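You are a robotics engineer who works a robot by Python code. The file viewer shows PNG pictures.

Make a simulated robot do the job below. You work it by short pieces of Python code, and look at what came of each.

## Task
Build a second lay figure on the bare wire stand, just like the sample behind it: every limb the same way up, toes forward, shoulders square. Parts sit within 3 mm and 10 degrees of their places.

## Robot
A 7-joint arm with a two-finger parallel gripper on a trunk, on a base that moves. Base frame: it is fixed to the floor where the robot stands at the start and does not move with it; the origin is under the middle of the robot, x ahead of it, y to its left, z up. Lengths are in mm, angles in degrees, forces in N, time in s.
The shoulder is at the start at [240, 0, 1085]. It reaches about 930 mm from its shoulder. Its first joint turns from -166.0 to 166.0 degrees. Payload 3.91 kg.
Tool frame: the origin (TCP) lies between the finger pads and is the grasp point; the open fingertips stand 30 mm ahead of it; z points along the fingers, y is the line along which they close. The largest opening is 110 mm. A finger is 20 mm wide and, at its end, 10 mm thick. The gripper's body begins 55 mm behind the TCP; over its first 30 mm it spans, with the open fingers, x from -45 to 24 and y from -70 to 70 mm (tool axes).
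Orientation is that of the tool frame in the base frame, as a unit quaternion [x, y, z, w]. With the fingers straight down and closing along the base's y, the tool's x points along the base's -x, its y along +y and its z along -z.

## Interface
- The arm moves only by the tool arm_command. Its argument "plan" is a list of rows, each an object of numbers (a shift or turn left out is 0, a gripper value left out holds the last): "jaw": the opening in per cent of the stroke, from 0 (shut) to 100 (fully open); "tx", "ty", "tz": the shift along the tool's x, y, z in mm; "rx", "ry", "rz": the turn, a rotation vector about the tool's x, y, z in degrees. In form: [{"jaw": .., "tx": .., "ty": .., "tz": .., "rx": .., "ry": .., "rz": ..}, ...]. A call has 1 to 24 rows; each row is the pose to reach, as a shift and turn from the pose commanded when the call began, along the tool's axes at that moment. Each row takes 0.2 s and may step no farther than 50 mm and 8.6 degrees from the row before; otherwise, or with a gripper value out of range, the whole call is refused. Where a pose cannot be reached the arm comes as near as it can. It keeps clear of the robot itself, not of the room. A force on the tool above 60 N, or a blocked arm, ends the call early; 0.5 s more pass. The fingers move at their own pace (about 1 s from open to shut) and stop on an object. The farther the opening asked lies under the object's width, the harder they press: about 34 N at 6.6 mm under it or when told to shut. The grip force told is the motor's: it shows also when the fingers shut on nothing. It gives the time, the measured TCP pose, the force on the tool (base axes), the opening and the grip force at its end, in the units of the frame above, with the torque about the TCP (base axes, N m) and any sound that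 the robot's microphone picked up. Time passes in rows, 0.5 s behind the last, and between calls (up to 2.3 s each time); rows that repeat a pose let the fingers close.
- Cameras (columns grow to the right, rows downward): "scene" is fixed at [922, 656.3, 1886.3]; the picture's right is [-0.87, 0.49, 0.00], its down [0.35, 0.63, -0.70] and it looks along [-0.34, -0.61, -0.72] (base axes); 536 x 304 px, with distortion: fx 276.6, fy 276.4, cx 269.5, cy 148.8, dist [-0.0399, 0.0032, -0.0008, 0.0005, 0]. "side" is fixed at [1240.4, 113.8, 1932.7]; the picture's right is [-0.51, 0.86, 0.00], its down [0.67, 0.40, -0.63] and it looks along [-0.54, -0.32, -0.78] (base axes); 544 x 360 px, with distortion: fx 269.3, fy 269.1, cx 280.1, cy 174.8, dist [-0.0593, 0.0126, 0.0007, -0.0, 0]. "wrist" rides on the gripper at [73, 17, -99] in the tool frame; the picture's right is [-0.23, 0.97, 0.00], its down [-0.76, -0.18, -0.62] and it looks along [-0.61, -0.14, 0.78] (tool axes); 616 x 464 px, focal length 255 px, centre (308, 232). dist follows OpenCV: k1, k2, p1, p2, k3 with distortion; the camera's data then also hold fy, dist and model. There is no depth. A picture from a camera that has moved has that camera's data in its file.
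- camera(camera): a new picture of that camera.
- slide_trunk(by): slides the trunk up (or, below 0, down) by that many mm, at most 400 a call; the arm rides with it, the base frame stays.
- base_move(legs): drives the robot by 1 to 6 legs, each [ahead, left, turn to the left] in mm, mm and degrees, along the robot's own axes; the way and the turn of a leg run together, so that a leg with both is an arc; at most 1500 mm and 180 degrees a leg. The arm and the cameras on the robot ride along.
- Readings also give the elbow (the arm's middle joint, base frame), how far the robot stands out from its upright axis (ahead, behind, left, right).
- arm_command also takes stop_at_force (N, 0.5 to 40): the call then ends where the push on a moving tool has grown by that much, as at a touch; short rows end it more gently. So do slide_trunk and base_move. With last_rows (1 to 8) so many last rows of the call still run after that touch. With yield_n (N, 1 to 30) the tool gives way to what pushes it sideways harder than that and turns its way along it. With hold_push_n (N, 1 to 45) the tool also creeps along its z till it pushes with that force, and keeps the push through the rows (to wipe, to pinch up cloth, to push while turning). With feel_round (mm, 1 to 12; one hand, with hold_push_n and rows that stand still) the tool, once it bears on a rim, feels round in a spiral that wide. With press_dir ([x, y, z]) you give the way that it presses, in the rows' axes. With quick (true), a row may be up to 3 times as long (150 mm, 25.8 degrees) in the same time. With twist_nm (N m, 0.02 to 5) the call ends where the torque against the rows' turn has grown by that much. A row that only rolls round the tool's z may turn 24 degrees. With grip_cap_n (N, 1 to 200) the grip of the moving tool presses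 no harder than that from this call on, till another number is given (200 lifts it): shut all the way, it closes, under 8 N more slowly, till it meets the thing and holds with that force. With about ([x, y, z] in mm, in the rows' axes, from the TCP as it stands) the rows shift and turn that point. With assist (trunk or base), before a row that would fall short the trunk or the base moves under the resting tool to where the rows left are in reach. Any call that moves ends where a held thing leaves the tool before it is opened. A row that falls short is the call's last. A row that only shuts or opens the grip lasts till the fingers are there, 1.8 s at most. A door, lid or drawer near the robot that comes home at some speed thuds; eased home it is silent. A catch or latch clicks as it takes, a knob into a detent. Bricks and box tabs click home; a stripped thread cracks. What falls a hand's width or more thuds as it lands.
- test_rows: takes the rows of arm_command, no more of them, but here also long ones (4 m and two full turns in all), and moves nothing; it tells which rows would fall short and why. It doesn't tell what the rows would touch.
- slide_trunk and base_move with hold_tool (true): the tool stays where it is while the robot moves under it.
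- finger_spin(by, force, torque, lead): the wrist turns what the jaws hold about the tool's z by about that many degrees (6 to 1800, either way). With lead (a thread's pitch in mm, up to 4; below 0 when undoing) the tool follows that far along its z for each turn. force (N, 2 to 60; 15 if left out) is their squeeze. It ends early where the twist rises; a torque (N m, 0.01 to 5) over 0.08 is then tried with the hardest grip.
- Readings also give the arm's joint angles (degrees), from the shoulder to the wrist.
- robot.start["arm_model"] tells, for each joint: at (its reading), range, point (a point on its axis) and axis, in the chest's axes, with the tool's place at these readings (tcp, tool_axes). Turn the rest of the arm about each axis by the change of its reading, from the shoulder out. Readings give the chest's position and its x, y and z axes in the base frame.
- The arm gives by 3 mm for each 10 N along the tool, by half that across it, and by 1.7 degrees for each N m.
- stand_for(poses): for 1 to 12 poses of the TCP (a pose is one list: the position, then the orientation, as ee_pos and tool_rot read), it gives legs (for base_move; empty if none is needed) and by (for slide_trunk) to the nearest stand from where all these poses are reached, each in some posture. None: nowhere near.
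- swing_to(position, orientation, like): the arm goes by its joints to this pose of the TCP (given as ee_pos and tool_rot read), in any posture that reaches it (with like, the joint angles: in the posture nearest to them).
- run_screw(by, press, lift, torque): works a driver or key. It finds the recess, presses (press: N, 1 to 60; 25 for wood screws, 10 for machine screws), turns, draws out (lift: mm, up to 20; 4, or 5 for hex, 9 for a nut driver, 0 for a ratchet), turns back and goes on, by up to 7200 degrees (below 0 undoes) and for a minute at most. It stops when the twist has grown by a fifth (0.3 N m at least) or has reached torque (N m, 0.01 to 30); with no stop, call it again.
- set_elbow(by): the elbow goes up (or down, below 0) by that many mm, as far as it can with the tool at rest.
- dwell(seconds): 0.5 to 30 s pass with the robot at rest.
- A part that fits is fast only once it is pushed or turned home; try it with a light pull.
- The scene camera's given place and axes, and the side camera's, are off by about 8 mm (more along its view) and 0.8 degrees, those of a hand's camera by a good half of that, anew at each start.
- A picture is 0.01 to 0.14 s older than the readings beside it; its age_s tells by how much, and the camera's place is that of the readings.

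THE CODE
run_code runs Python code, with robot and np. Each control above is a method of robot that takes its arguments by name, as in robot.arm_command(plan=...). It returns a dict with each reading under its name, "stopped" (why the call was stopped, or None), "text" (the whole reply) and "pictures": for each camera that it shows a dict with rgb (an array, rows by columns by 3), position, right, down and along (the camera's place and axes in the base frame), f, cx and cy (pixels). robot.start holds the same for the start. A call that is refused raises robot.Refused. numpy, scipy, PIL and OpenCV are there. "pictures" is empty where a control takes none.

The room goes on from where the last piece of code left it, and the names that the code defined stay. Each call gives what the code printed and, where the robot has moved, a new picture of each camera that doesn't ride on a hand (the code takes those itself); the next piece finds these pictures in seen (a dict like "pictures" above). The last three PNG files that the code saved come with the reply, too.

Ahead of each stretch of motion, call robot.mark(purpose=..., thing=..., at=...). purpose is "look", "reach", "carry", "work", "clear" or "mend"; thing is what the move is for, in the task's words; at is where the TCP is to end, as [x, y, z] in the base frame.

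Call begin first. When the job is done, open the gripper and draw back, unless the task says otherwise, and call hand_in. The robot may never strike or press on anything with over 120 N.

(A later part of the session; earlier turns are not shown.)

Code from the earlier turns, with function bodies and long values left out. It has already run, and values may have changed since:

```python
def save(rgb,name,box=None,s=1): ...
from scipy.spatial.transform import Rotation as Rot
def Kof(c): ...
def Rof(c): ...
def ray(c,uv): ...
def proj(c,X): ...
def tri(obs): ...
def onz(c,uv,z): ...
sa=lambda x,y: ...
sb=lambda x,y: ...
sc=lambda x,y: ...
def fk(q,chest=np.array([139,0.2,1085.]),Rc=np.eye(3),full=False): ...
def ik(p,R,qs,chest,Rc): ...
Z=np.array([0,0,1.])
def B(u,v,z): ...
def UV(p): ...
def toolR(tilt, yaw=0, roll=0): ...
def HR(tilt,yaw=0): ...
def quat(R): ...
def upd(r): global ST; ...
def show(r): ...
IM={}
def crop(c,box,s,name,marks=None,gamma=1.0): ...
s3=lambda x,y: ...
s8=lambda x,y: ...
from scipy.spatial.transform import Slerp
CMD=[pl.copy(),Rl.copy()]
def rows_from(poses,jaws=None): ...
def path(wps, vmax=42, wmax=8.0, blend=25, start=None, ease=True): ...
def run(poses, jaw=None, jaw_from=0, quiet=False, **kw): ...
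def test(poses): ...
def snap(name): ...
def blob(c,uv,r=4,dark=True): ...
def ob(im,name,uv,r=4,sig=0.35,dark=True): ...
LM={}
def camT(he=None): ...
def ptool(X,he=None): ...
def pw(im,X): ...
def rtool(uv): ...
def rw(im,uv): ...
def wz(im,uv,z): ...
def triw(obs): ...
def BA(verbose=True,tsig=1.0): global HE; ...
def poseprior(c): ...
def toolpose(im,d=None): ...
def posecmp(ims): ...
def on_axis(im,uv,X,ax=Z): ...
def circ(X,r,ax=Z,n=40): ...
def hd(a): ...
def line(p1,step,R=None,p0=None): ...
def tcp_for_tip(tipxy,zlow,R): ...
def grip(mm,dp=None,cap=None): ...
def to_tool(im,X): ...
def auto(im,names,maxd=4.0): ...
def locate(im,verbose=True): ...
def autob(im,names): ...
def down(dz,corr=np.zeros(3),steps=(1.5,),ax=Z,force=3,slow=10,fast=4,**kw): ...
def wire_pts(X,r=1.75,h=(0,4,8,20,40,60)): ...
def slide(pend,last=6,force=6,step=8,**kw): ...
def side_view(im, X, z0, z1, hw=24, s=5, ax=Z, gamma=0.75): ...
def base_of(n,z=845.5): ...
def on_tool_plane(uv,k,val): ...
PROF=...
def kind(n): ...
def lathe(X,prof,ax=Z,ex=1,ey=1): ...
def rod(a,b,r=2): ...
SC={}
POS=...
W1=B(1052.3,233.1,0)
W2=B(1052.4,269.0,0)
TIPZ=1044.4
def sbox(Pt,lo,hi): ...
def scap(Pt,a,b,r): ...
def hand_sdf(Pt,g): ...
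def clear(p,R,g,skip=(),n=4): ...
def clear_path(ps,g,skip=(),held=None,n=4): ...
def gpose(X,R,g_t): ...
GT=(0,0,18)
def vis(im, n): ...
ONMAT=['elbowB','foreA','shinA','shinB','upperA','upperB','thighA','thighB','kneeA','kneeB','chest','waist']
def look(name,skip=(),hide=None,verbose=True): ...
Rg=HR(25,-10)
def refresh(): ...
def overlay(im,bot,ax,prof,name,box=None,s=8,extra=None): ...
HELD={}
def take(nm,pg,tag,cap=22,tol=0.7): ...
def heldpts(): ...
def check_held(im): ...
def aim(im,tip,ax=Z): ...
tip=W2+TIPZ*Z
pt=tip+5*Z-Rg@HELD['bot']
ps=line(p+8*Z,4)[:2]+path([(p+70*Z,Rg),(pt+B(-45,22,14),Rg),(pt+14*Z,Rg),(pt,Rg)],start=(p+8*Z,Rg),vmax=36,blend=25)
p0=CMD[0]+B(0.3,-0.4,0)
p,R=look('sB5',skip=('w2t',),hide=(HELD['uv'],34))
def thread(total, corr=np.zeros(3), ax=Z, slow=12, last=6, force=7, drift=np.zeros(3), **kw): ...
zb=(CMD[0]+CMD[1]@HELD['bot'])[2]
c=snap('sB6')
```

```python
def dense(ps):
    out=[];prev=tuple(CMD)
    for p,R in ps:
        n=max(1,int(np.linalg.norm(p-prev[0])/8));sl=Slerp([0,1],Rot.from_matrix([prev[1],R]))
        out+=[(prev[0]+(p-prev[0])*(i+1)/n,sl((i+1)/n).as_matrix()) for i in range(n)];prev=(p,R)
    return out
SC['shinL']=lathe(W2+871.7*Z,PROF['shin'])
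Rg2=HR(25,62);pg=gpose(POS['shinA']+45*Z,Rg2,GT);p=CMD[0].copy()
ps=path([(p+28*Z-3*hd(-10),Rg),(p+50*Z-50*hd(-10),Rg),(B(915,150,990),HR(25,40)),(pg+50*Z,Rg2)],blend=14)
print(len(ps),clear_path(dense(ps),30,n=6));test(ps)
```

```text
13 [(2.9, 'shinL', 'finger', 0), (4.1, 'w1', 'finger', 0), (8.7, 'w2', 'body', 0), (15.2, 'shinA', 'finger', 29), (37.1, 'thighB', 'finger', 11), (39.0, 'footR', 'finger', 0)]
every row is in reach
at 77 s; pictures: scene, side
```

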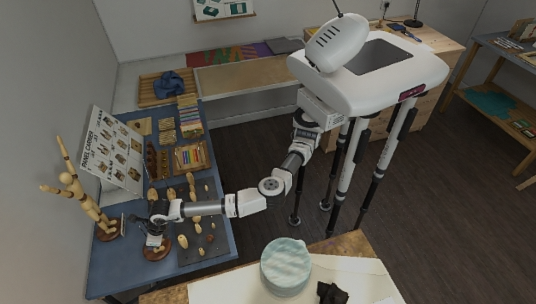

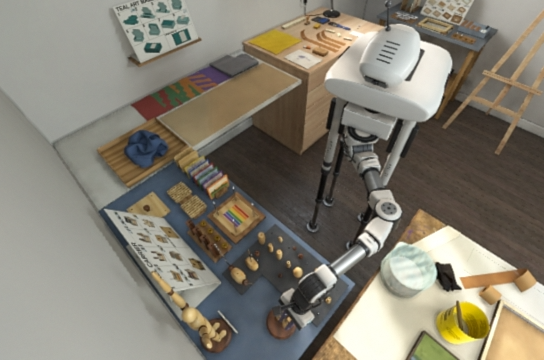

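```python
def path(wps,vmax=40,wmax=8.0,blend=20,start=None,tail=()):
    # wps: (p,R[,mm per row]); rounded corners, eased start and end; tail = last small steps (mm) along the last leg
    W=[tuple(start or CMD)]+[(np.array(w_[0],float),w_[1]) for w_ in wps];vs=[(w_[2] if len(w_)>2 else vmax) for w_ in wps]
    end=W[-1];tl=sum(tail)
    if tl:
        a=end[0]-W[-2][0];a/=np.linalg.norm(a);W[-1]=(end[0]-a*tl,end[1])
    cost=[max(np.linalg.norm(b[0]-a_[0])/v_,np.degrees(Rot.from_matrix(a_[1].T@b[1]).magnitude())/wmax,1e-3) for a_,b,v_ in zip(W,W[1:],vs)]
    s=np.r_[0,np.cumsum(cost)];L=s[-1]
    sl=Slerp(s,Rot.from_matrix([w_[1] for w_ in W]));Pp=np.array([w_[0] for w_ in W])
    def lin(x): return np.array([np.interp(x,s,Pp[:,k]) for k in range(3)])
    def pos(x):
        for j in range(1,len(W)-1):
            la=np.linalg.norm(Pp[j]-Pp[j-1]);lb=np.linalg.norm(Pp[j+1]-Pp[j])
            a_=cost[j-1]*min(.5,blend/max(la,1e-6));b=cost[j]*min(.5,blend/max(lb,1e-6))
            if s[j]-a_<x<s[j]+b:
                t=.5*(x-s[j]+a_)/a_ if x<s[j] else .5+.5*(x-s[j])/b
                return (1-t)**2*lin(s[j]-a_)+2*t*(1-t)*Pp[j]+t*t*lin(s[j]+b)
        return lin(x)
    n=int(np.ceil(L+(0.85 if tl else 1.4)));wv=np.ones(n)
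    if n>=3:
        wv[0]=.55;wv[-1]=.6 if tl else .3
        if n>=5 and not tl: wv[-2]=.75
    xs=np.cumsum(wv)/wv.sum()*L;xs[-1]=L
    out=[(pos(x),sl(min(x,L)).as_matrix()) for x in xs]
    for d in np.cumsum(tail): out.append((W[-1][0]+a*d,end[1]))
    return out
ps=path([(p+28*Z-3*hd(-10),Rg,16),(p+50*Z-50*hd(-10),Rg,28),(B(915,150,990),HR(25,45)),(pg+55*Z,Rg2),(pg,Rg2,20)],blend=14,tail=(4,2,1))
print(len(ps),clear_path(dense(ps),30,n=6))
robot.mark(purpose='clear',thing='left shin',at=(p+50*Z-50*hd(-10)).tolist())
grip(29)
robot.mark(purpose='reach',thing='right shin',at=pg.tolist())
run(ps,jaw=36,jaw_from=6)
take('shinA',pg,'sA')
```

```text
19 [(2.9, 'shinL', 'finger', 0), (3.4, 'shinA', 'finger', 33), (3.8, 'w1', 'finger', 0), (8.2, 'w2', 'body', 0), (19.5, 'upperA', 'finger', 36), (23.6, 'foreA', 'finger', 36)]
t 78.0 stop None uvz [1045.2  271.   931.4] F [-0.3  0.  -1.2] M [0.03, 0.0, -0.01] grip 29.4 0.0 q [-40.4  95.9  93.8  64.8  84.1  64.   -2.1] elbow [ 601.2  325.5 1116.4] chest [259.9, -14.1, 1083.3]
    ['mean force: [0.07, -0.23, 2.12]', "joints allow a turn about the tool's z of: [170.0, -170.0]"]
t 82.1 stop None uvz [878.1  75.9 906.1] F [0.3 0.1 0. ] M [0.0, 0.0, 0.01] grip 36.7 0.1 q [ -32.6  105.4  100.4  106.6   99.    89.3 -123.9] elbow [ 626.3  280.8 1174.5] chest [260.0, -14.1, 1083.1]
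    ["joints allow a turn about the tool's z of: [290.0, -50.0]"]
   meas-cmd [-0.4  1.3 -0.7] [-0.04, 0.0, 0.22]
sA2 true-cmd [-0.76, 1.45, 0.54] rot [-0.1, -0.07, 0.2] {'elbowB': 0.3, 'foreA': 0.1, 'shinA': 0.1, 'kneeA': 0.1, 'kneeB': 0.1}
err [ 0.8 -1.5 -0.5] across 1.35
t 83.3 stop None uvz [880.   74.8 907.6] F [-0.3 -0.1  0.1] M [0.02, 0.01, 0.02] grip 21.6 19.0 q [ -32.3  105.4  100.4  106.2   98.9   89.4 -123.7] elbow [ 625.9  280.  1171.6] chest [259.9, -14.1, 1083.1]
    ["joints allow a turn about the tool's z of: [290.0, -50.0]"]
sA3 true-cmd [-0.21, 0.93, 1.12] rot [-0.14, -0.05, 0.19] {'elbowB': 0.2, 'foreA': 0.0, 'kneeA': 0.1, 'kneeB': 0.1}
top before [7.8, -0.69, -0.45] after [7.85, 0.31, -0.43] bottom [-19.97, 0.16, 59.43]
at 83 s; pictures: scene, side, a.png
```

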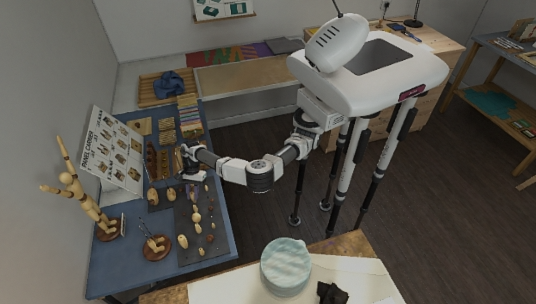

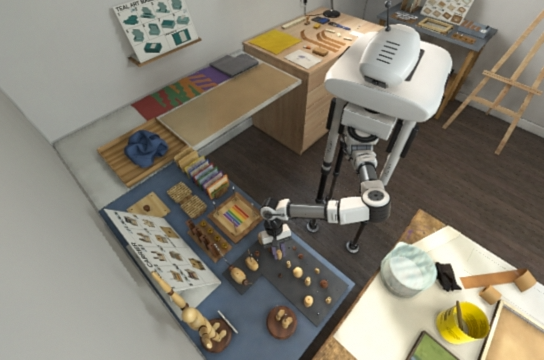

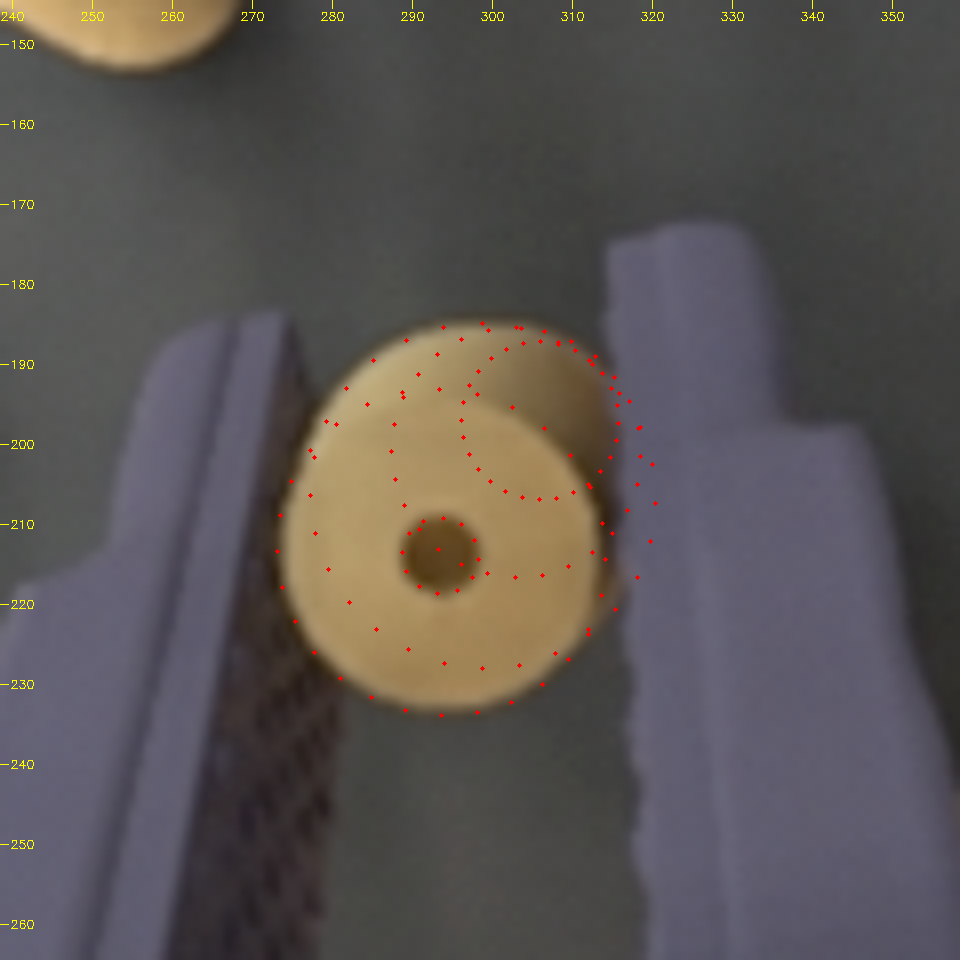

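```python
def lift_carry(pt,Rt,vias,tail=(4,2,1.5,1.5),up=8,top=20,ax=Z,vmax=38):
    p=CMD[0].copy();R=CMD[1]
    return line(p+up*Z,4)+path(vias+[(pt+top*ax,Rt),(pt,Rt,14)],start=(p+up*Z,R),vmax=vmax,blend=22,tail=tail)
def reheld(im,hb):
    # new axis from the top bore, with the gripped bulge (height hb) fixed between the pads
    b=check_held(im);o,d=rtool(b);ax=HELD['ax'];top=o+d*((HELD['top']-o)@ax)/(d@ax)
    if 'bul' not in HELD or HELD.get('bulnm')!=HELD['nm']:
        bul=HELD['top0']-ax*(HELD['H']-hb);bul[1]=-0.12;HELD['bul']=bul;HELD['bulnm']=HELD['nm'];HELD['ax0']=ax.copy()
    a=top-HELD['bul'];a/=np.linalg.norm(a)
    print('top',top.round(2).tolist(),'lean deg',np.degrees(a-HELD['ax0']).round(2).tolist())
    return top,a
SC.pop('shinA');SC['pin_sA']=lathe(POS['shinA'],PROF['pin'])
tip=W1+TIPZ*Z;pt=tip+3*Z-Rg2@HELD['bot'];p=CMD[0].copy()
ps=lift_carry(pt,Rg2,[(p+80*Z,Rg2),(pt+B(-60,-45,18),Rg2)])
print(len(ps),clear_path(dense(ps)[6:],22,held=heldpts()));test(ps)
robot.mark(purpose='carry',thing='right shin onto the right leg wire',at=gpose(W1+916.7*Z,Rg2,GT).tolist())
run(ps)
p,R=look('sA4',skip=('w1t',),hide=(HELD['uv'],34));top,a=reheld('sA4',45);lat,al=aim('sA4',tip)
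overlay('sA4',HELD['bot'],HELD['ax'],PROF['shin'],'a.png',box=(200,100,420,270),s=6,extra=pw('sA4',circ(LM['w2c'],2.0,n=12)))
crop(IM['sA4'],(0,0,616,330),3,'b.png')
```

```text
17 [(5.8, 'w1', 'held', 37), (27.2, 'w2', 'held', 37), (34.7, 'upperA', 'held', 0), (40.5, 'foreA', 'held', 0)]
every row is in reach
t 87.0 stop None uvz [1048.5  226.6 1111.5] F [ 0.6  0.2 -0.8] M [-0.01, -0.03, 0.03] grip 21.6 19.7 q [-18.9 111.9  96.2  44.6  94.3  94.5 -73.1] elbow [ 660.3  201.9 1213.7] chest [260.0, -14.1, 1083.1]
    ["joints allow a turn about the tool's z of: [240.0, -100.0]"]
   meas-cmd [-0.4 -0.4  1.8] [-0.04, 0.0, 0.22]
sA4 true-cmd [-1.28, -0.64, 1.22] rot [-0.14, 0.02, 0.18] {'elbowB': 0.1, 'thighB': 0.2, 'waist': 0.3, 'w2t': 0.3}
held bore moved px [0.02, -0.14]
top [7.9, 0.33, -0.4] lean deg [0.28, 1.11, 0.15]
tip - bottom: lateral [1.28, 0.79, 0.0] along -4.2 axis [0.1, 0.0, 100.0]
at 87 s; pictures: scene, side, a.png, b.png
```

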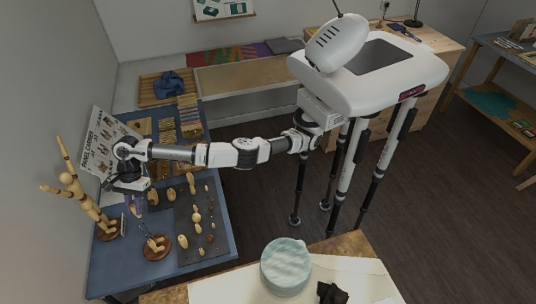

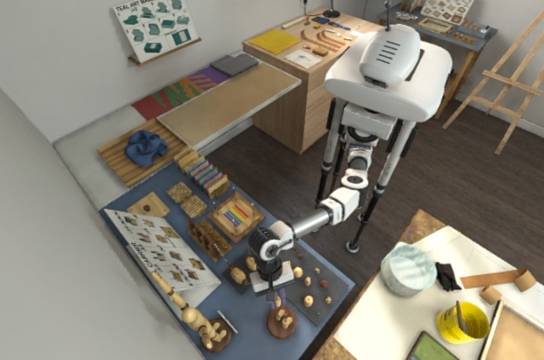

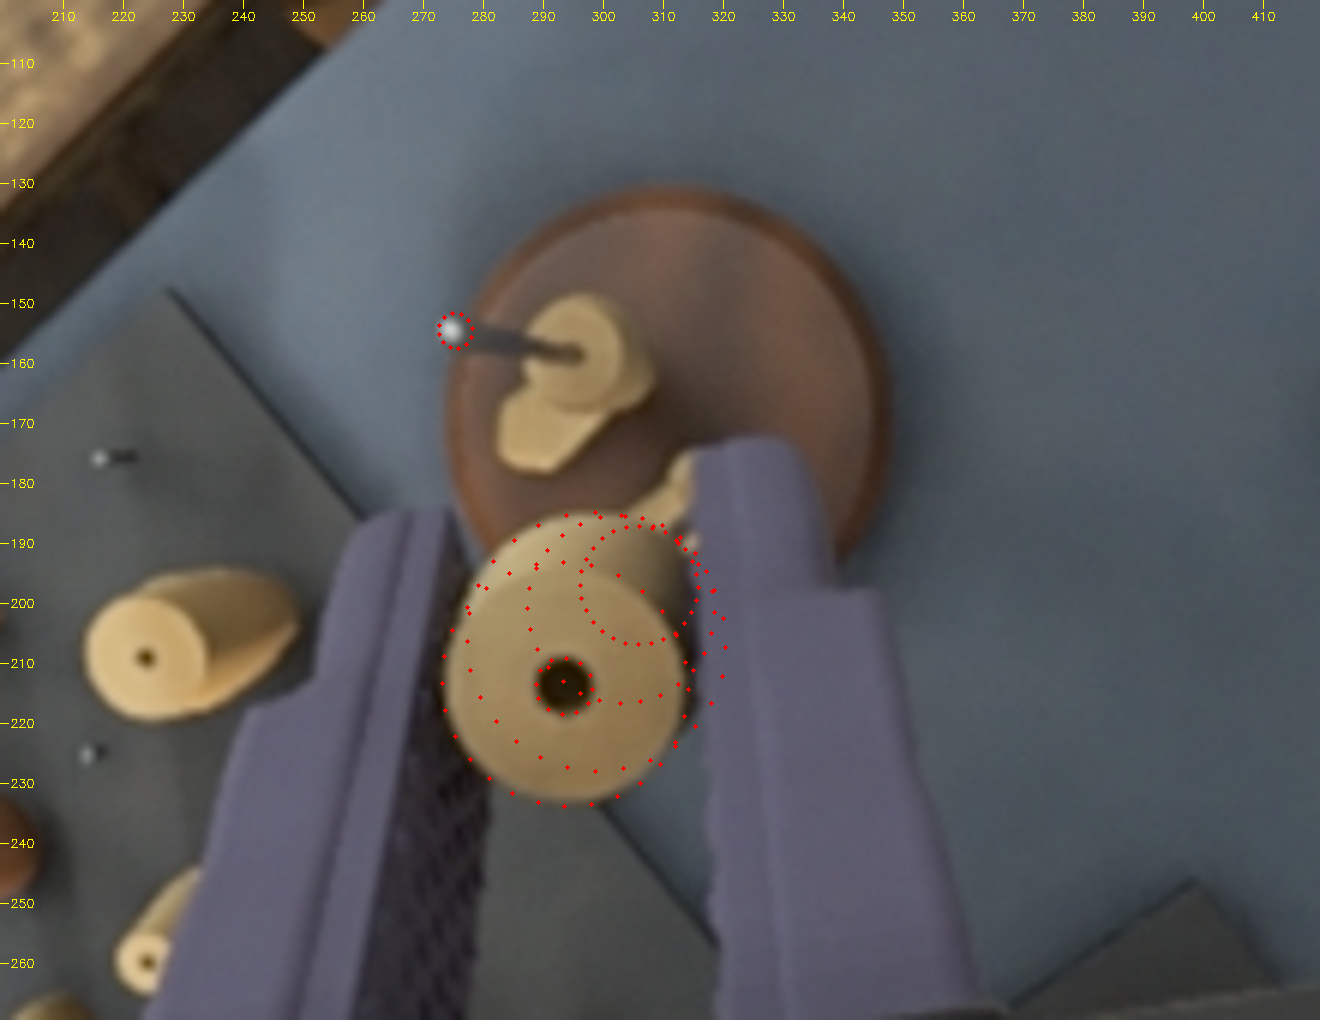

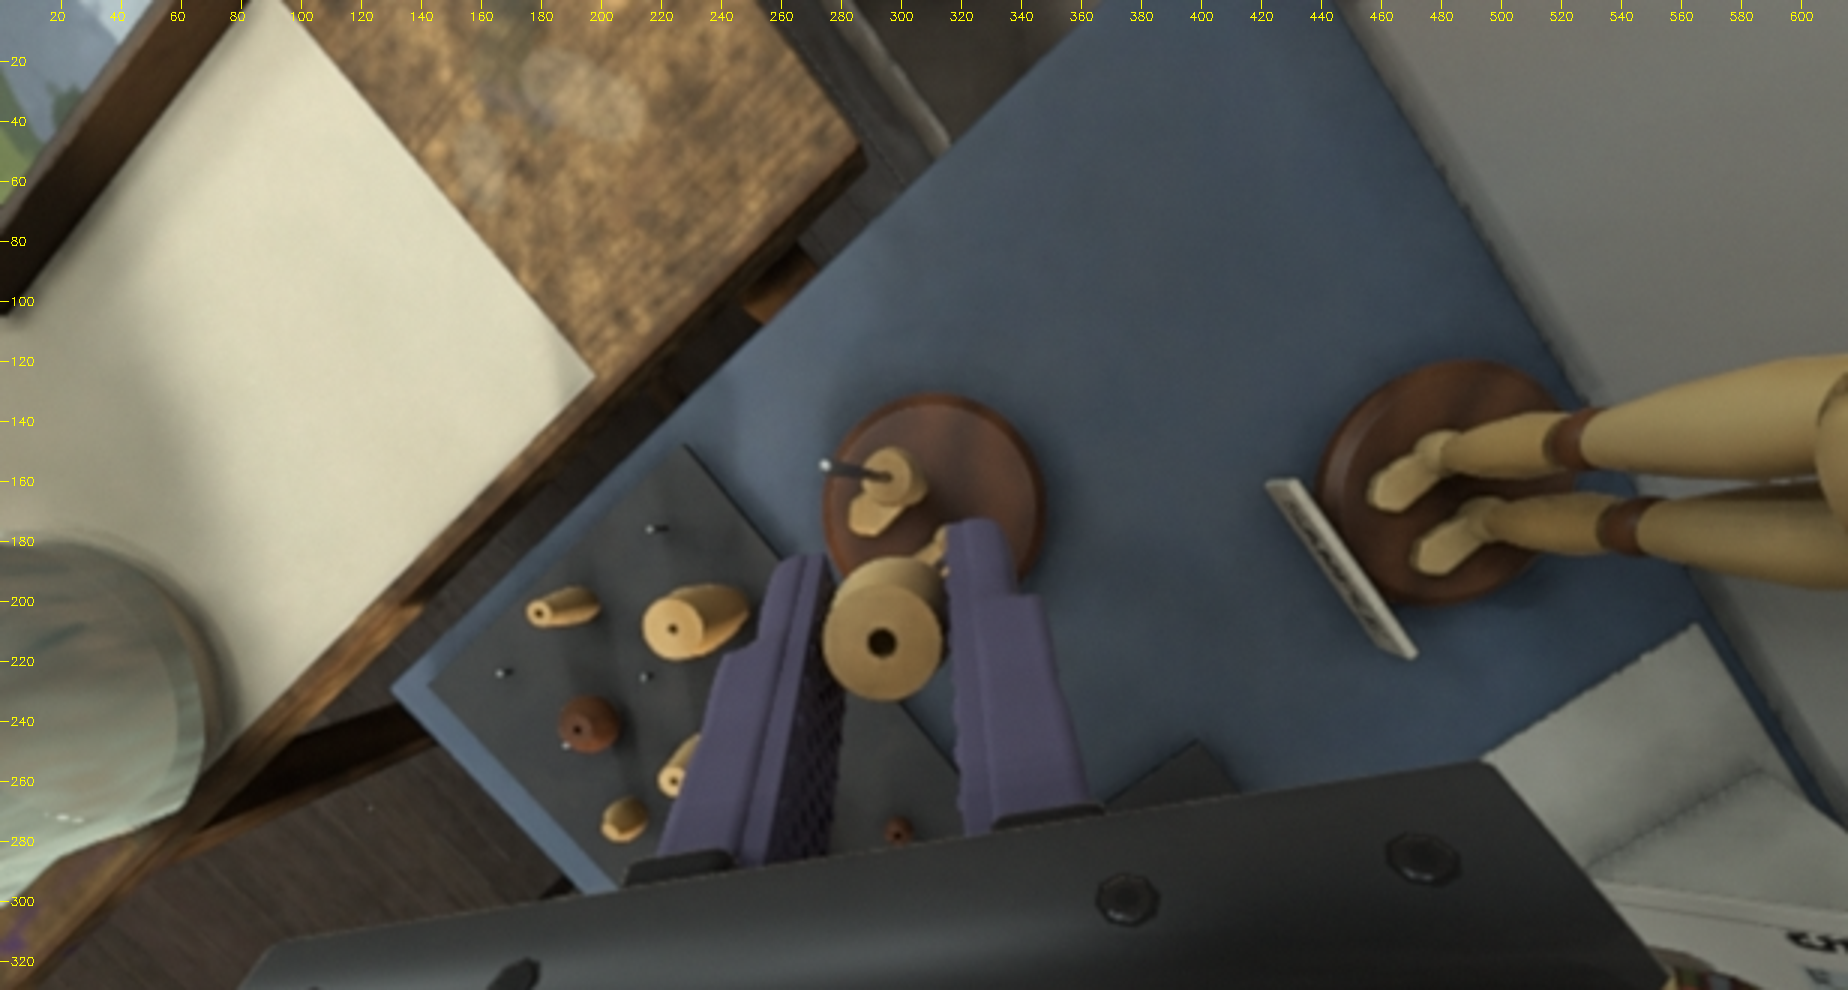

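```python
def set_axis(top,a):
    HELD['top']=top;HELD['ax']=a;HELD['bot']=top-a*HELD['H'];HELD['uv']=ptool(top)
def upright(ax=Z):
    a=CMD[1]@HELD['ax'];c_=np.cross(a,ax);return Rot.from_rotvec(c_).as_matrix()@CMD[1]
set_axis(top,a);lat,al=aim('sA4',tip)
R2=upright();bw=CMD[0]+CMD[1]@HELD['bot']
p0=bw+lat*0.85-R2@HELD['bot']
run([(p0-Z*d,R2) for d in(0.7,1.4,2.0)])
p,R=look('sA5',skip=('w1t',),hide=(HELD['uv'],34));lat,al=aim('sA5',tip)
```

```text
tip - bottom: lateral [2.53, 0.47, 0.0] along -4.2 axis [2.1, -0.4, 100.0]
t 87.8 stop None uvz [1049.9  227.5 1107.7] F [-0.8  0.6 -0.4] M [0.03, 0.01, 0.03] grip 21.6 19.5 q [-19.6 111.8  95.9  45.8  94.4  93.4 -74. ] elbow [ 658.8  208.8 1212.9] chest [260.0, -14.1, 1083.1]
    ["joints allow a turn about the tool's z of: [240.0, -100.0]"]
   meas-cmd [ 0.2 -0.3  0. ] [0.03, 0.08, 0.13]
sA5 true-cmd [-0.53, -0.7, 0.63] rot [-0.09, 0.16, 0.18] {'elbowB': 0.4, 'upperB': 0.1, 'thighB': 0.2, 'waist': 0.2, 'w2t': 0.0}
tip - bottom: lateral [-0.2, 0.11, 0.0] along -1.6 axis [0.2, 0.2, 100.0]
at 88 s; pictures: scene, side
```

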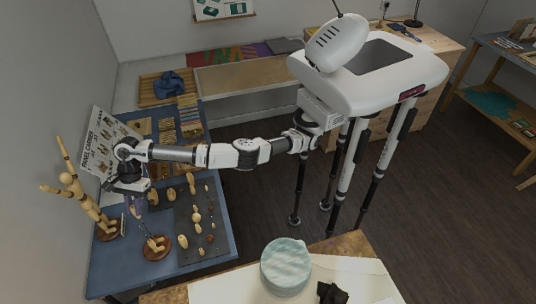

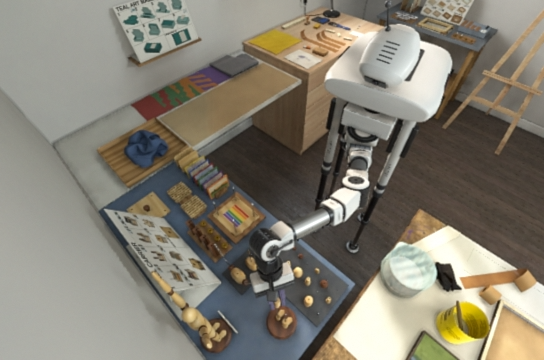

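```python
zb=(CMD[0]+CMD[1]@HELD['bot'])[2]
print(clear_path(line(CMD[0]-Z*(zb-870),8),22))
r=thread(zb-870.0,corr=B(-0.2,0.0,0),drift=B(0.0,-0.4,0))
c=snap('sA6');crop(c,(150,60,450,300),5,'a.png',gamma=0.8)
```

```text
[(4.5, 'shinL', 'finger', 20), (5.9, 'w1', 'body', 16), (14.1, 'w2', 'finger', 4), (20.5, 'chest', 'body', 21)]
t 96.8 stop None uvz [1049.1  227.3  934.6] F [-1.4 -0.1  0.6] M [0.0, 0.01, -0.01] grip 21.6 19.0 q [-25.1 100.2 101.6  60.1 100.3  81.8 -86.4] elbow [ 658.3  252.2 1140.7] chest [259.9, -14.1, 1083.1]
    ["joints allow a turn about the tool's z of: [250.0, -90.0]"]
   meas-cmd [-0.4 -0.1  2.3] [0.03, 0.08, 0.13]
bottom at [1053.   233.4  870. ]
at 97 s; pictures: scene, side, a.png
```

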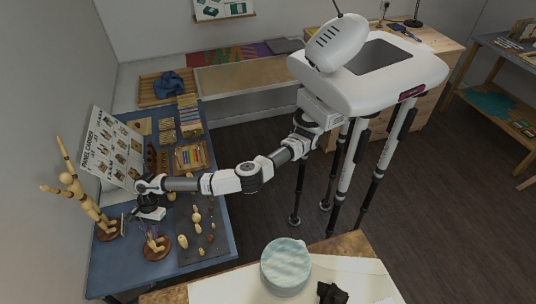

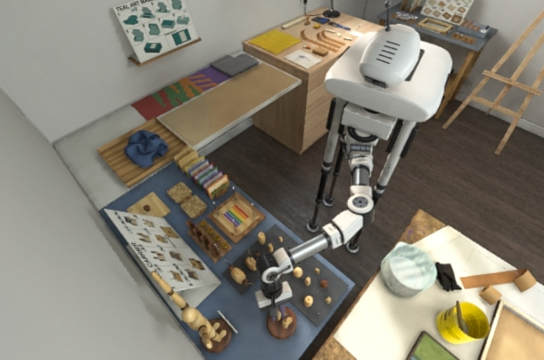

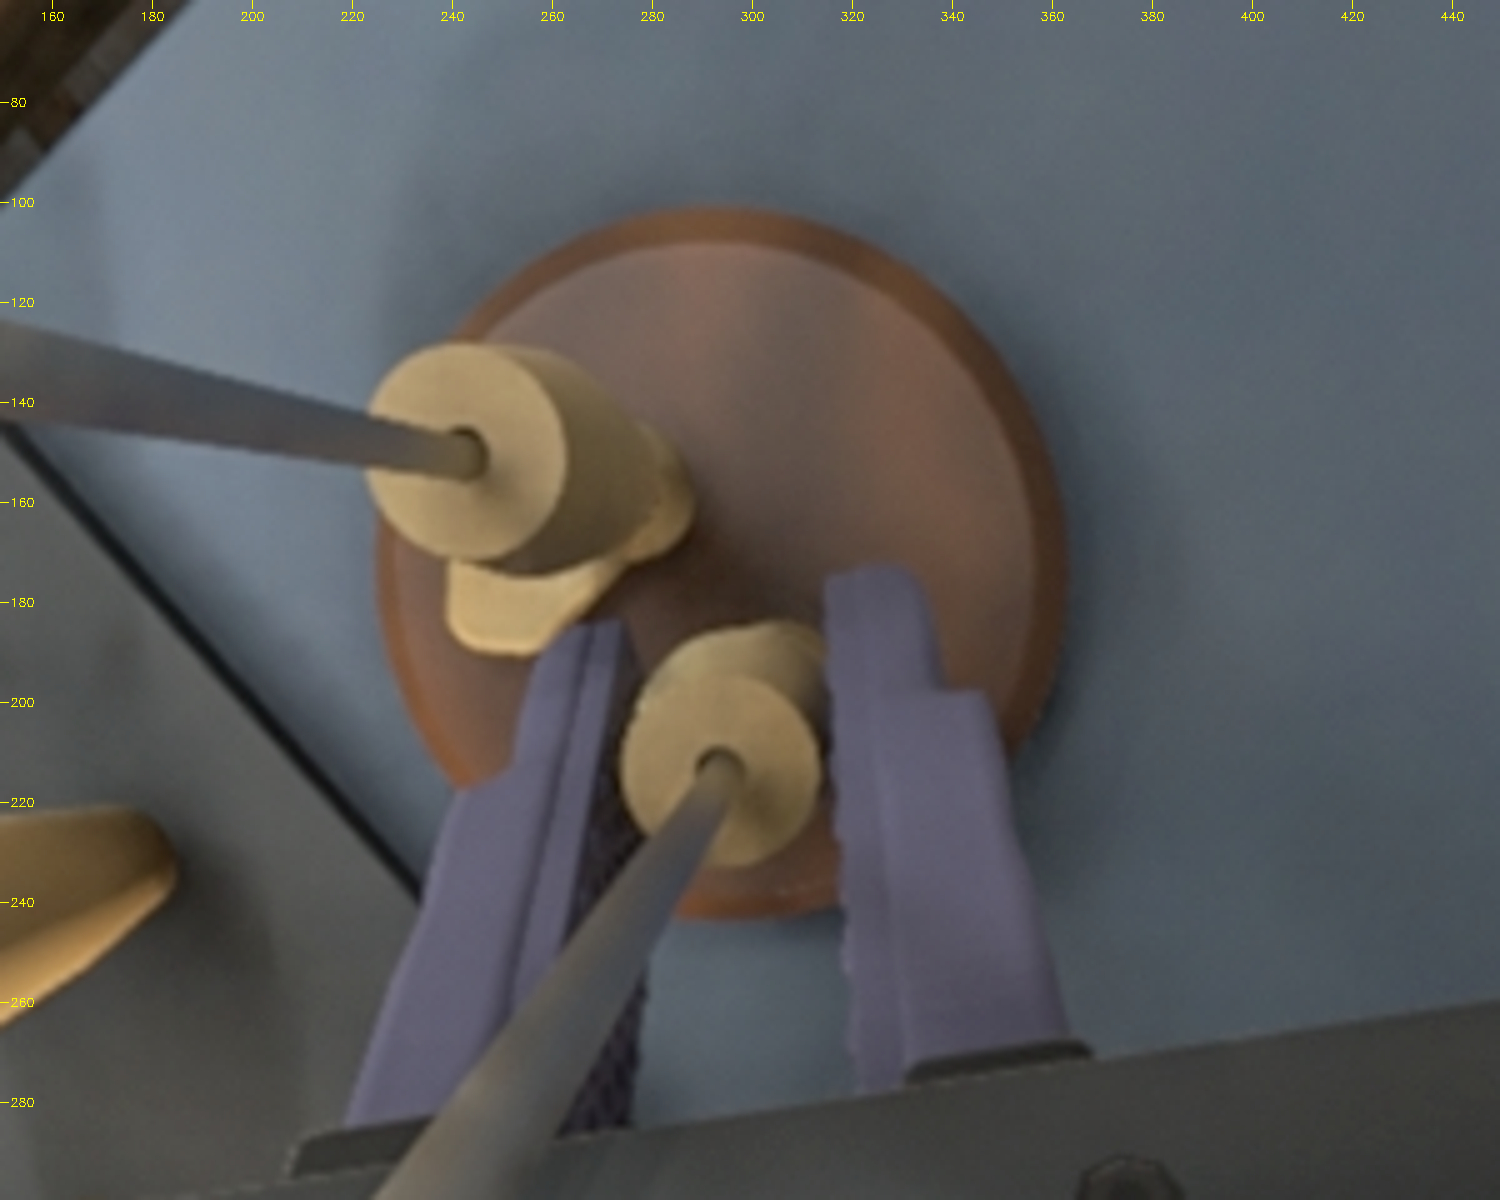

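```python
SC['shinR']=lathe(W1+871.7*Z,PROF['shin'])
GB=(-1.5,0,25.2)
def lowc(R,gt): return min((R@(np.array([x,0,30.])-gt))[2] for x in(-10,10))
for th in (25,):
    print('low corner',lowc(HR(th),GB))
    for yaw in(62,75,85,95): R=HR(th,yaw);print('kneeB',yaw,clear(gpose(POS['kneeB']+9.5*Z,R,GB),R,30,('kneeB','mat')))
    for yaw in(-30,-40,-50,-60,-70): R=HR(th,yaw);print('kneeA',yaw,clear(gpose(POS['kneeA']+9.5*Z,R,GB),R,27,('kneeA','mat')))
    for yaw in(40,62): R=HR(th,yaw);print('placeR',yaw,clear(gpose(W1+947*Z,R,GB),R,27))
    SC['kneeR']=lathe(W1+937.7*Z,PROF['knee'])
    for yaw in(0,-10,-20,-40): R=HR(th,yaw);print('placeL',yaw,clear(gpose(W2+947*Z,R,GB),R,26,n=5))
    SC.pop('kneeR')
crop(IM['sA2'],(0,0,616,330),3,'a.png',gamma=0.8)
```

```text
low corner -7.942532602571867
kneeB 62 [(5.1, 'pin2', 'finger'), (20.6, 'pin3', 'finger'), (24.1, 'elbowA', 'finger'), (26.8, 'foreA', 'finger')]
kneeB 75 [(7.6, 'pin2', 'finger'), (24.4, 'pin3', 'finger'), (26.6, 'foreA', 'finger'), (27.8, 'elbowA', 'finger')]
kneeB 85 [(9.8, 'pin2', 'finger'), (25.8, 'elbowA', 'finger'), (26.0, 'foreA', 'finger'), (27.6, 'pin3', 'finger')]
kneeB 95 [(11.7, 'pin2', 'finger'), (23.0, 'elbowA', 'finger'), (23.9, 'foreA', 'finger'), (25.0, 'pin3', 'finger')]
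kneeA -30 [(0.4, 'thighA', 'body'), (1.8, 'pin7', 'finger'), (3.0, 'pelvis', 'finger'), (12.3, 'upperA', 'body')]
kneeA -40 [(1.8, 'pelvis', 'finger'), (2.2, 'pin7', 'finger'), (3.9, 'thighA', 'body'), (12.7, 'upperA', 'body')]
kneeA -50 [(0.4, 'pelvis', 'finger'), (1.9, 'pin7', 'finger'), (7.7, 'thighA', 'body'), (12.5, 'pin8', 'finger')]
kneeA -60 [(0.7, 'pin7', 'finger'), (1.0, 'pelvis', 'finger'), (9.4, 'pin8', 'finger'), (11.3, 'upperA', 'finger')]
kneeA -70 [(1.1, 'pin7', 'finger'), (2.3, 'pelvis', 'finger'), (6.6, 'pin8', 'finger'), (9.5, 'upperA', 'finger')]
placeR 40 [(5.0, 'shinR', 'finger'), (8.9, 'w1', 'body'), (9.6, 'shinL', 'finger'), (9.6, 'w2', 'finger')]
placeR 62 [(5.1, 'shinR', 'finger'), (9.1, 'w1', 'body'), (13.9, 'shinL', 'finger'), (17.6, 'w2', 'finger')]
placeL 0 [(2.1, 'kneeR', 'finger'), (4.1, 'shinR', 'finger'), (4.6, 'shinL', 'finger'), (6.9, 'w1', 'finger'), (9.2, 'w2', 'body')]
placeL -10 [(1.6, 'kneeR', 'finger'), (4.7, 'shinL', 'finger'), (5.6, 'shinR', 'finger'), (6.5, 'w1', 'finger'), (9.0, 'w2', 'body')]
placeL -20 [(0.6, 'kneeR', 'finger'), (4.6, 'shinL', 'finger'), (6.9, 'shinR', 'finger'), (8.3, 'w1', 'finger'), (8.9, 'w2', 'body')]
placeL -40 [(1.6, 'kneeR', 'finger'), (4.6, 'shinL', 'finger'), (8.9, 'w2', 'body'), (9.6, 'shinR', 'finger'), (9.7, 'w1', 'finger')]
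at 97 s; pictures: a.png
```

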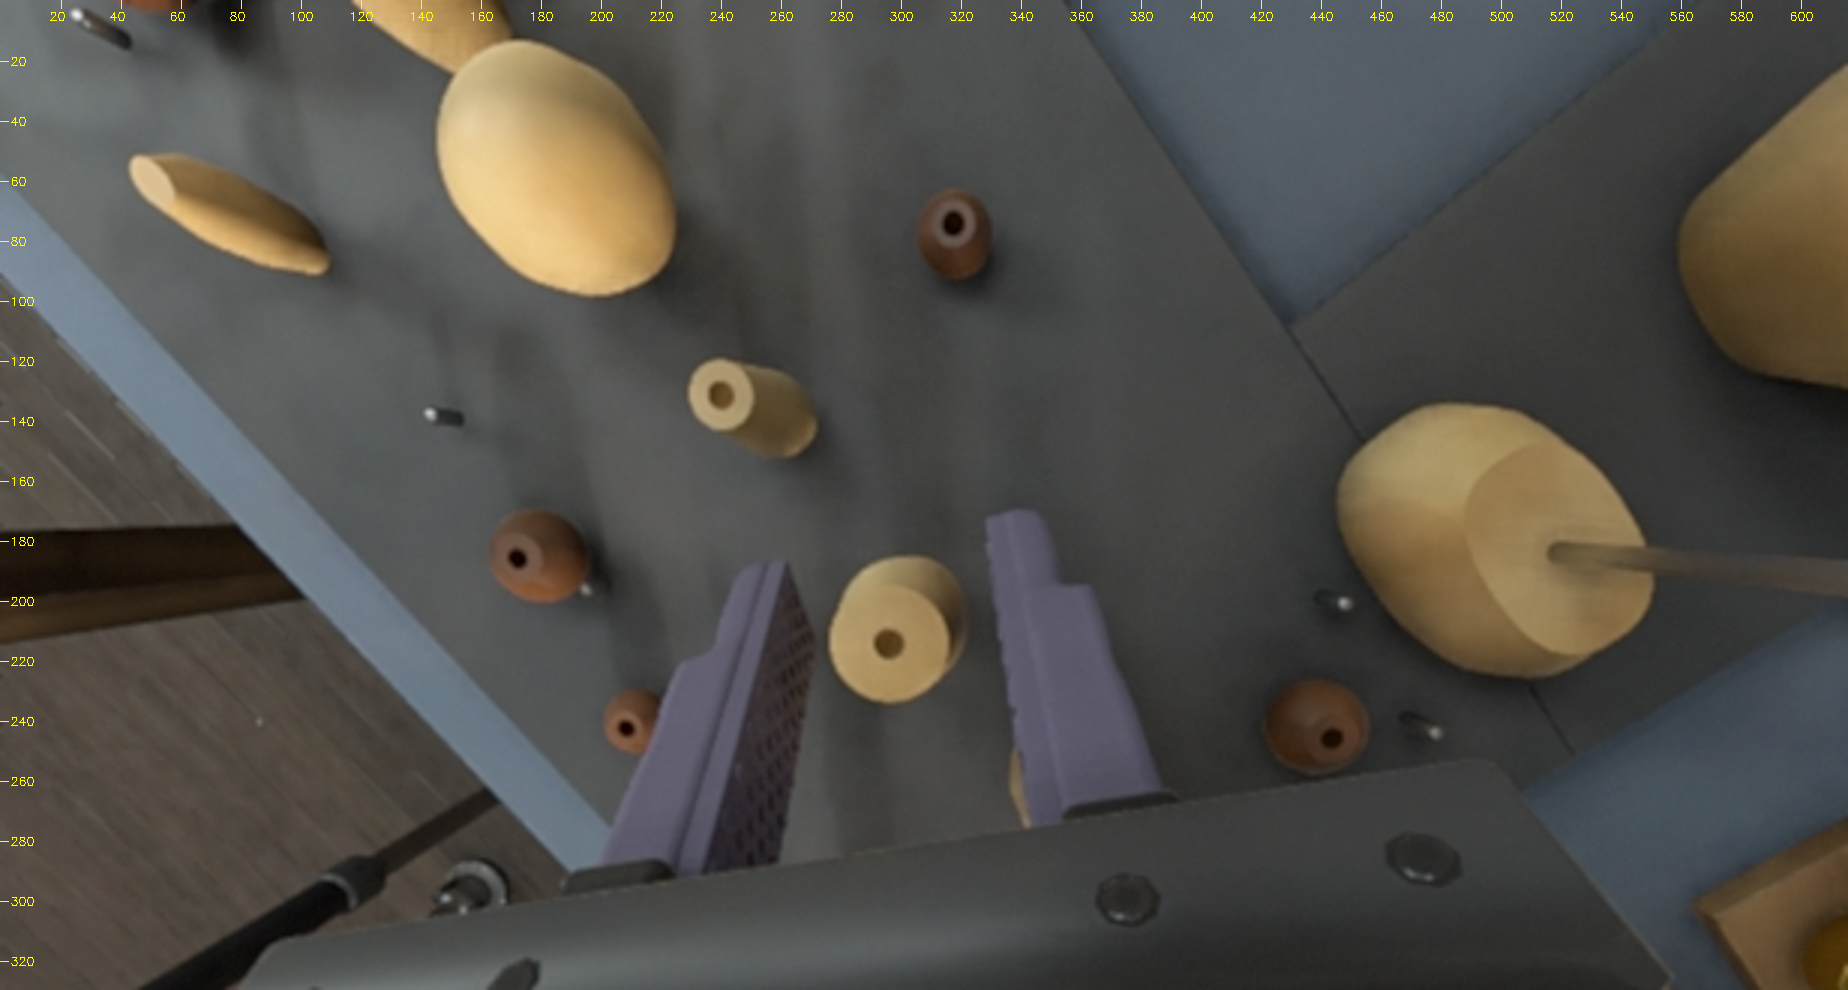

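```python
for yaw in(0,-10,10): R=HR(25,yaw);print('kneeA',yaw,clear(gpose(POS['kneeA']+9.5*Z,R,GB),R,28,('kneeA','mat','thighA')))
ONMAT.append('elbowA');auto('sA2',['elbowA']);ob('sA2','pinA',(143.3,137.3),0,0.7);ob('sA2','pinP1',(447.7,200.5),0,0.7);ob('sA2','pinP2',(478,243.5),0,0.7);ob('sA2','pelvw',(518.5,183.3),0,0.8)
ob('sA4','foreB',(179.3,203.8),3);ob('sB1','foreB',(334,267),0,1.0);ONMAT.append('foreB')
BA(False);refresh();print(UV(LM['foreB']),UV(LM['kneeB']),UV(LM['elbowA']))
Rk=HR(25,66);pg=gpose(POS['kneeB']+10.7*Z,Rk,GB);p=CMD[0].copy();Rc_=CMD[1].copy()
print('low corner z',pg[2]+min((Rk@np.array([x,0,30.]))[2] for x in(-10,10)))
ps=path([(p+30*Z-3*hd(62),Rc_,16),(p+52*Z-40*hd(62),Rc_,26),(B(900,160,990),Rk),(pg+55*Z,Rk),(pg,Rk,20)],blend=14,tail=(4,2,1))
print(len(ps),clear_path(dense(ps),30,n=7))
```

```text
kneeA 0 [(4.7, 'pin7', 'finger'), (4.7, 'pin8', 'finger'), (12.2, 'upperA', 'finger'), (13.2, 'pelvis', 'finger')]
kneeA -10 [(0.9, 'pin7', 'finger'), (7.3, 'pin8', 'finger'), (9.5, 'pelvis', 'finger'), (13.6, 'upperA', 'body')]
kneeA 10 [(1.8, 'pin8', 'finger'), (7.9, 'pin7', 'finger'), (9.2, 'upperA', 'finger'), (15.9, 'pelvis', 'finger')]
sA2 {'elbowA': [-1.4, 1.2]}
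HE [-0.8, 2.65, 1.74, -0.27, 0.82, -0.18, -0.22] sd [0.25, 0.18, 0.44, 0.05, 0.05, 0.07, 0.38] cost 69.2 n 417
[884.8 330.6 892.3] [819.9 144.  863.8] [808.8 101.5 858.9]
low corner z 848.2574673974282
16 [(2.7, 'shinR', 'finger', 0), (2.8, 'mat', 'finger', 38), (4.7, 'kneeB', 'finger', 36), (5.8, 'chest', 'body', 6), (5.8, 'pin2', 'finger', 37), (5.9, 'shinL', 'finger', 0), (7.2, 'w1', 'body', 0)]
at 97 s; pictures: none, as the robot has not moved
```

```python
ps=path([(p+42*Z-2*hd(62),Rc_,18),(p+72*Z-25*hd(55),Rc_,26),(B(930,180,1010),Rk),(pg+55*Z,Rk),(pg,Rk,20)],blend=14,tail=(4,2,1))
cl=clear_path(dense(ps),30,n=8);print(len(ps),cl)
assert all(d>8 for d,k,*_ in cl if k=='chest')
robot.mark(purpose='clear',thing='right shin',at=(p+72*Z-25*hd(55)).tolist())
grip(29)
robot.mark(purpose='reach',thing='left knee ball',at=pg.tolist())
run(ps)
take('kneeB',pg,'kB',tol=1.5)
```

```text
17 [(2.6, 'shinR', 'finger', 0), (2.8, 'mat', 'finger', 42), (4.7, 'kneeB', 'finger', 40), (5.3, 'shinL', 'finger', 0), (5.8, 'pin2', 'finger', 41), (6.8, 'w1', 'body', 0), (15.0, 'w2', 'finger', 0), (20.4, 'chest', 'body', 0)]
t 97.7 stop None uvz [1049.1  227.3  934.6] F [-0.7 -0.3  0.2] M [0.01, 0.01, 0.01] grip 29.3 0.1 q [-25.1 100.2 101.6  60.2 100.4  81.8 -86.4] elbow [ 658.3  252.2 1140.7] chest [259.9, -14.1, 1083.1]
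    ['mean force: [-0.13, -0.29, -0.01]', "joints allow a turn about the tool's z of: [250.0, -90.0]"]
t 101.5 stop None uvz [816.6 135.1 879.9] F [-0.1  1.  -0.3] M [-0.01, 0.04, -0.04] grip 29.3 0.0 q [ -44.5  104.7  101.8  118.8  102.7   88.  -128.7] elbow [ 574.1  333.3 1167.9] chest [260.0, -14.1, 1083.4]
    ["joints allow a turn about the tool's z of: [300.0, -50.0]"]
   meas-cmd [ 0.5 -0.4  0.2] [0.14, -0.17, -0.11]
kB2 true-cmd [0.71, -0.1, 0.88] rot [-0.01, -0.13, -0.07] {'elbowB': 0.1, 'foreA': 0.0, 'kneeB': 0.0}
err [-0.7  0.1 -0.9] across -0.69
t 102.6 stop None uvz [816.7 135.  879.8] F [0.3 0.  0.3] M [0.02, 0.0, -0.02] grip 19.4 19.8 q [ -44.5  104.7  101.8  118.8  102.7   88.  -128.7] elbow [ 574.1  333.3 1167.9] chest [259.9, -14.1, 1083.4]
    ['mean force: [-0.15, -0.04, 0.11]', "joints allow a turn about the tool's z of: [300.0, -50.0]"]
kB3 true-cmd [0.73, -0.14, 0.65] rot [-0.0, -0.09, -0.07] {'elbowB': 0.0, 'foreA': 0.0}
top before [1.28, -0.76, 18.79] after [1.19, -0.15, 18.75] bottom [-6.22, -0.17, 34.61]
at 103 s; pictures: scene, side, a.png
```

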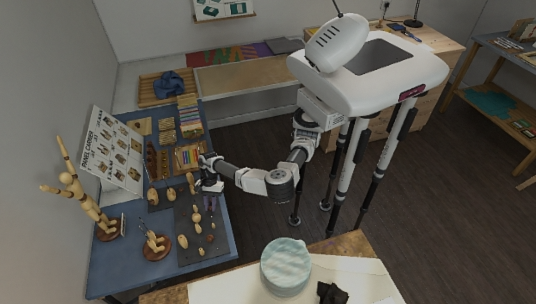

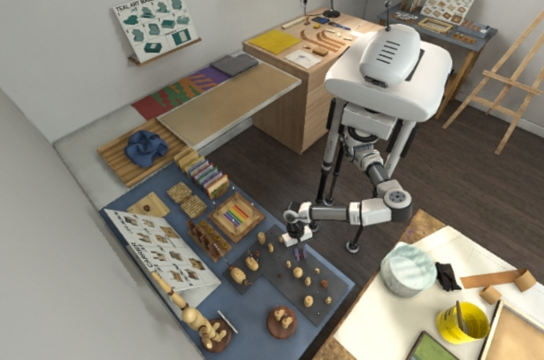

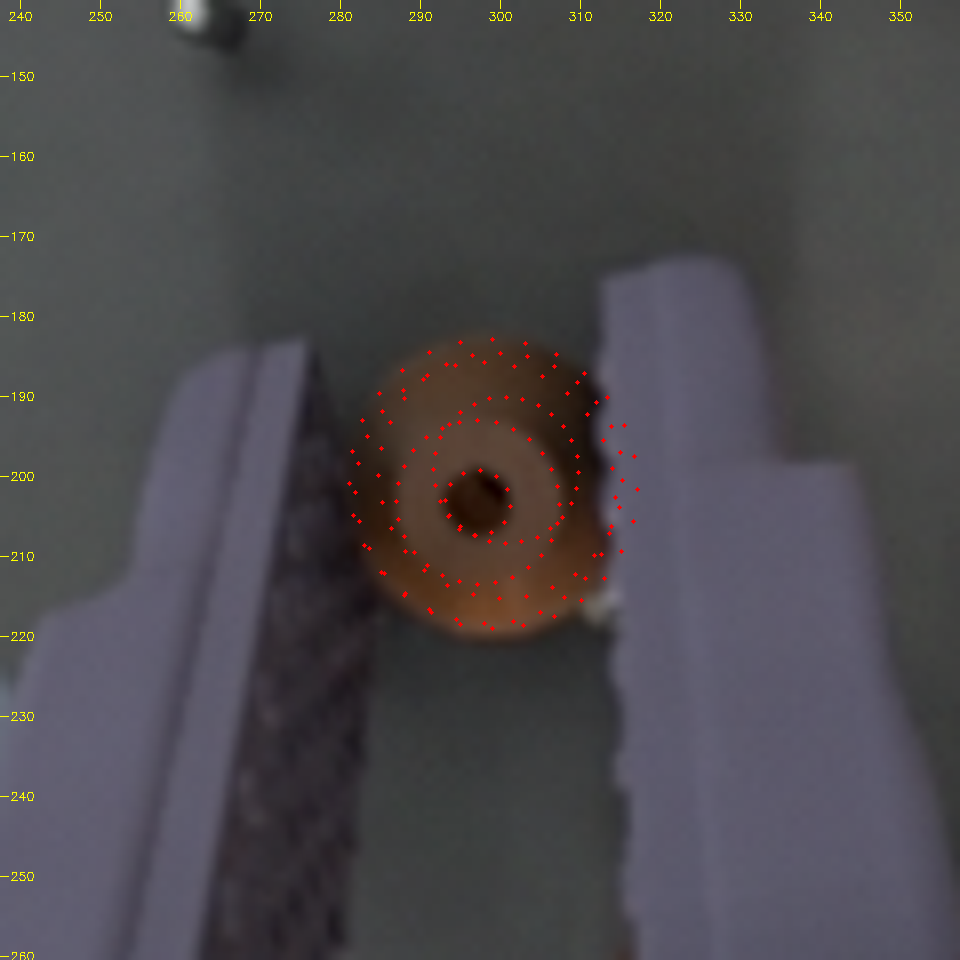

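```python
def gone(nm,pin=False):
    SC.pop(nm,None)
    if pin: SC['pin_'+nm]=lathe(POS[nm],PROF['pin'])
gone('kneeB')
tip=W2+TIPZ*Z;pt=tip+3*Z-Rg@HELD['bot']+B(0.4,-0.3,0);p=CMD[0].copy()
ps=lift_carry(pt,Rg,[(p+90*Z,CMD[1]),(pt+B(-70,-20,18),Rg)])
cl=clear_path(dense(ps)[6:],20,held=heldpts());print(len(ps),cl)
robot.mark(purpose='carry',thing='left knee ball onto the left leg wire',at=(W2+937.7*Z-Rg@HELD['bot']).tolist())
run(ps)
p,R=look('kB4',skip=('w2t','w1t'),hide=(HELD['uv'],30));check_held('kB4');lat,al=aim('kB4',tip)
overlay('kB4',HELD['bot'],HELD['ax'],PROF['knee'],'a.png',box=(240,130,400,260),s=8,extra=pw('kB4',circ(LM['w1c'],2.0,n=12)))
```

```text
22 [(4.3, 'w2', 'held', 37), (15.8, 'w1', 'finger', 37), (41.5, 'foreA', 'finger', 0), (44.3, 'pin2', 'held', 0)]
t 107.4 stop None uvz [1044.9  269.8 1082.5] F [-0.6 -1.   0.4] M [-0.01, 0.0, 0.0] grip 19.4 20.0 q [-36.  102.1  78.3  54.9  86.   81.6   1.6] elbow [ 612.8  299.1 1166.1] chest [259.1, -15.7, 1081.9]
    ["joints allow a turn about the tool's z of: [170.0, -170.0]"]
   meas-cmd [ 1.  -0.3  1.1] [0.22, 0.0, 0.02]
kB4 true-cmd [0.15, -0.22, 0.8] rot [0.15, 0.08, 0.02] {'elbowB': 0.1, 'upperA': 0.1, 'kneeA': 0.1, 'chest': 0.2, 'armLt': 0.1}
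held bore moved px [-12.04, 1.55]
tip - bottom: lateral [-0.49, 0.43, 0.0] along -3.8 axis [0.3, -0.4, 100.0]
at 107 s; pictures: scene, side, a.png
```

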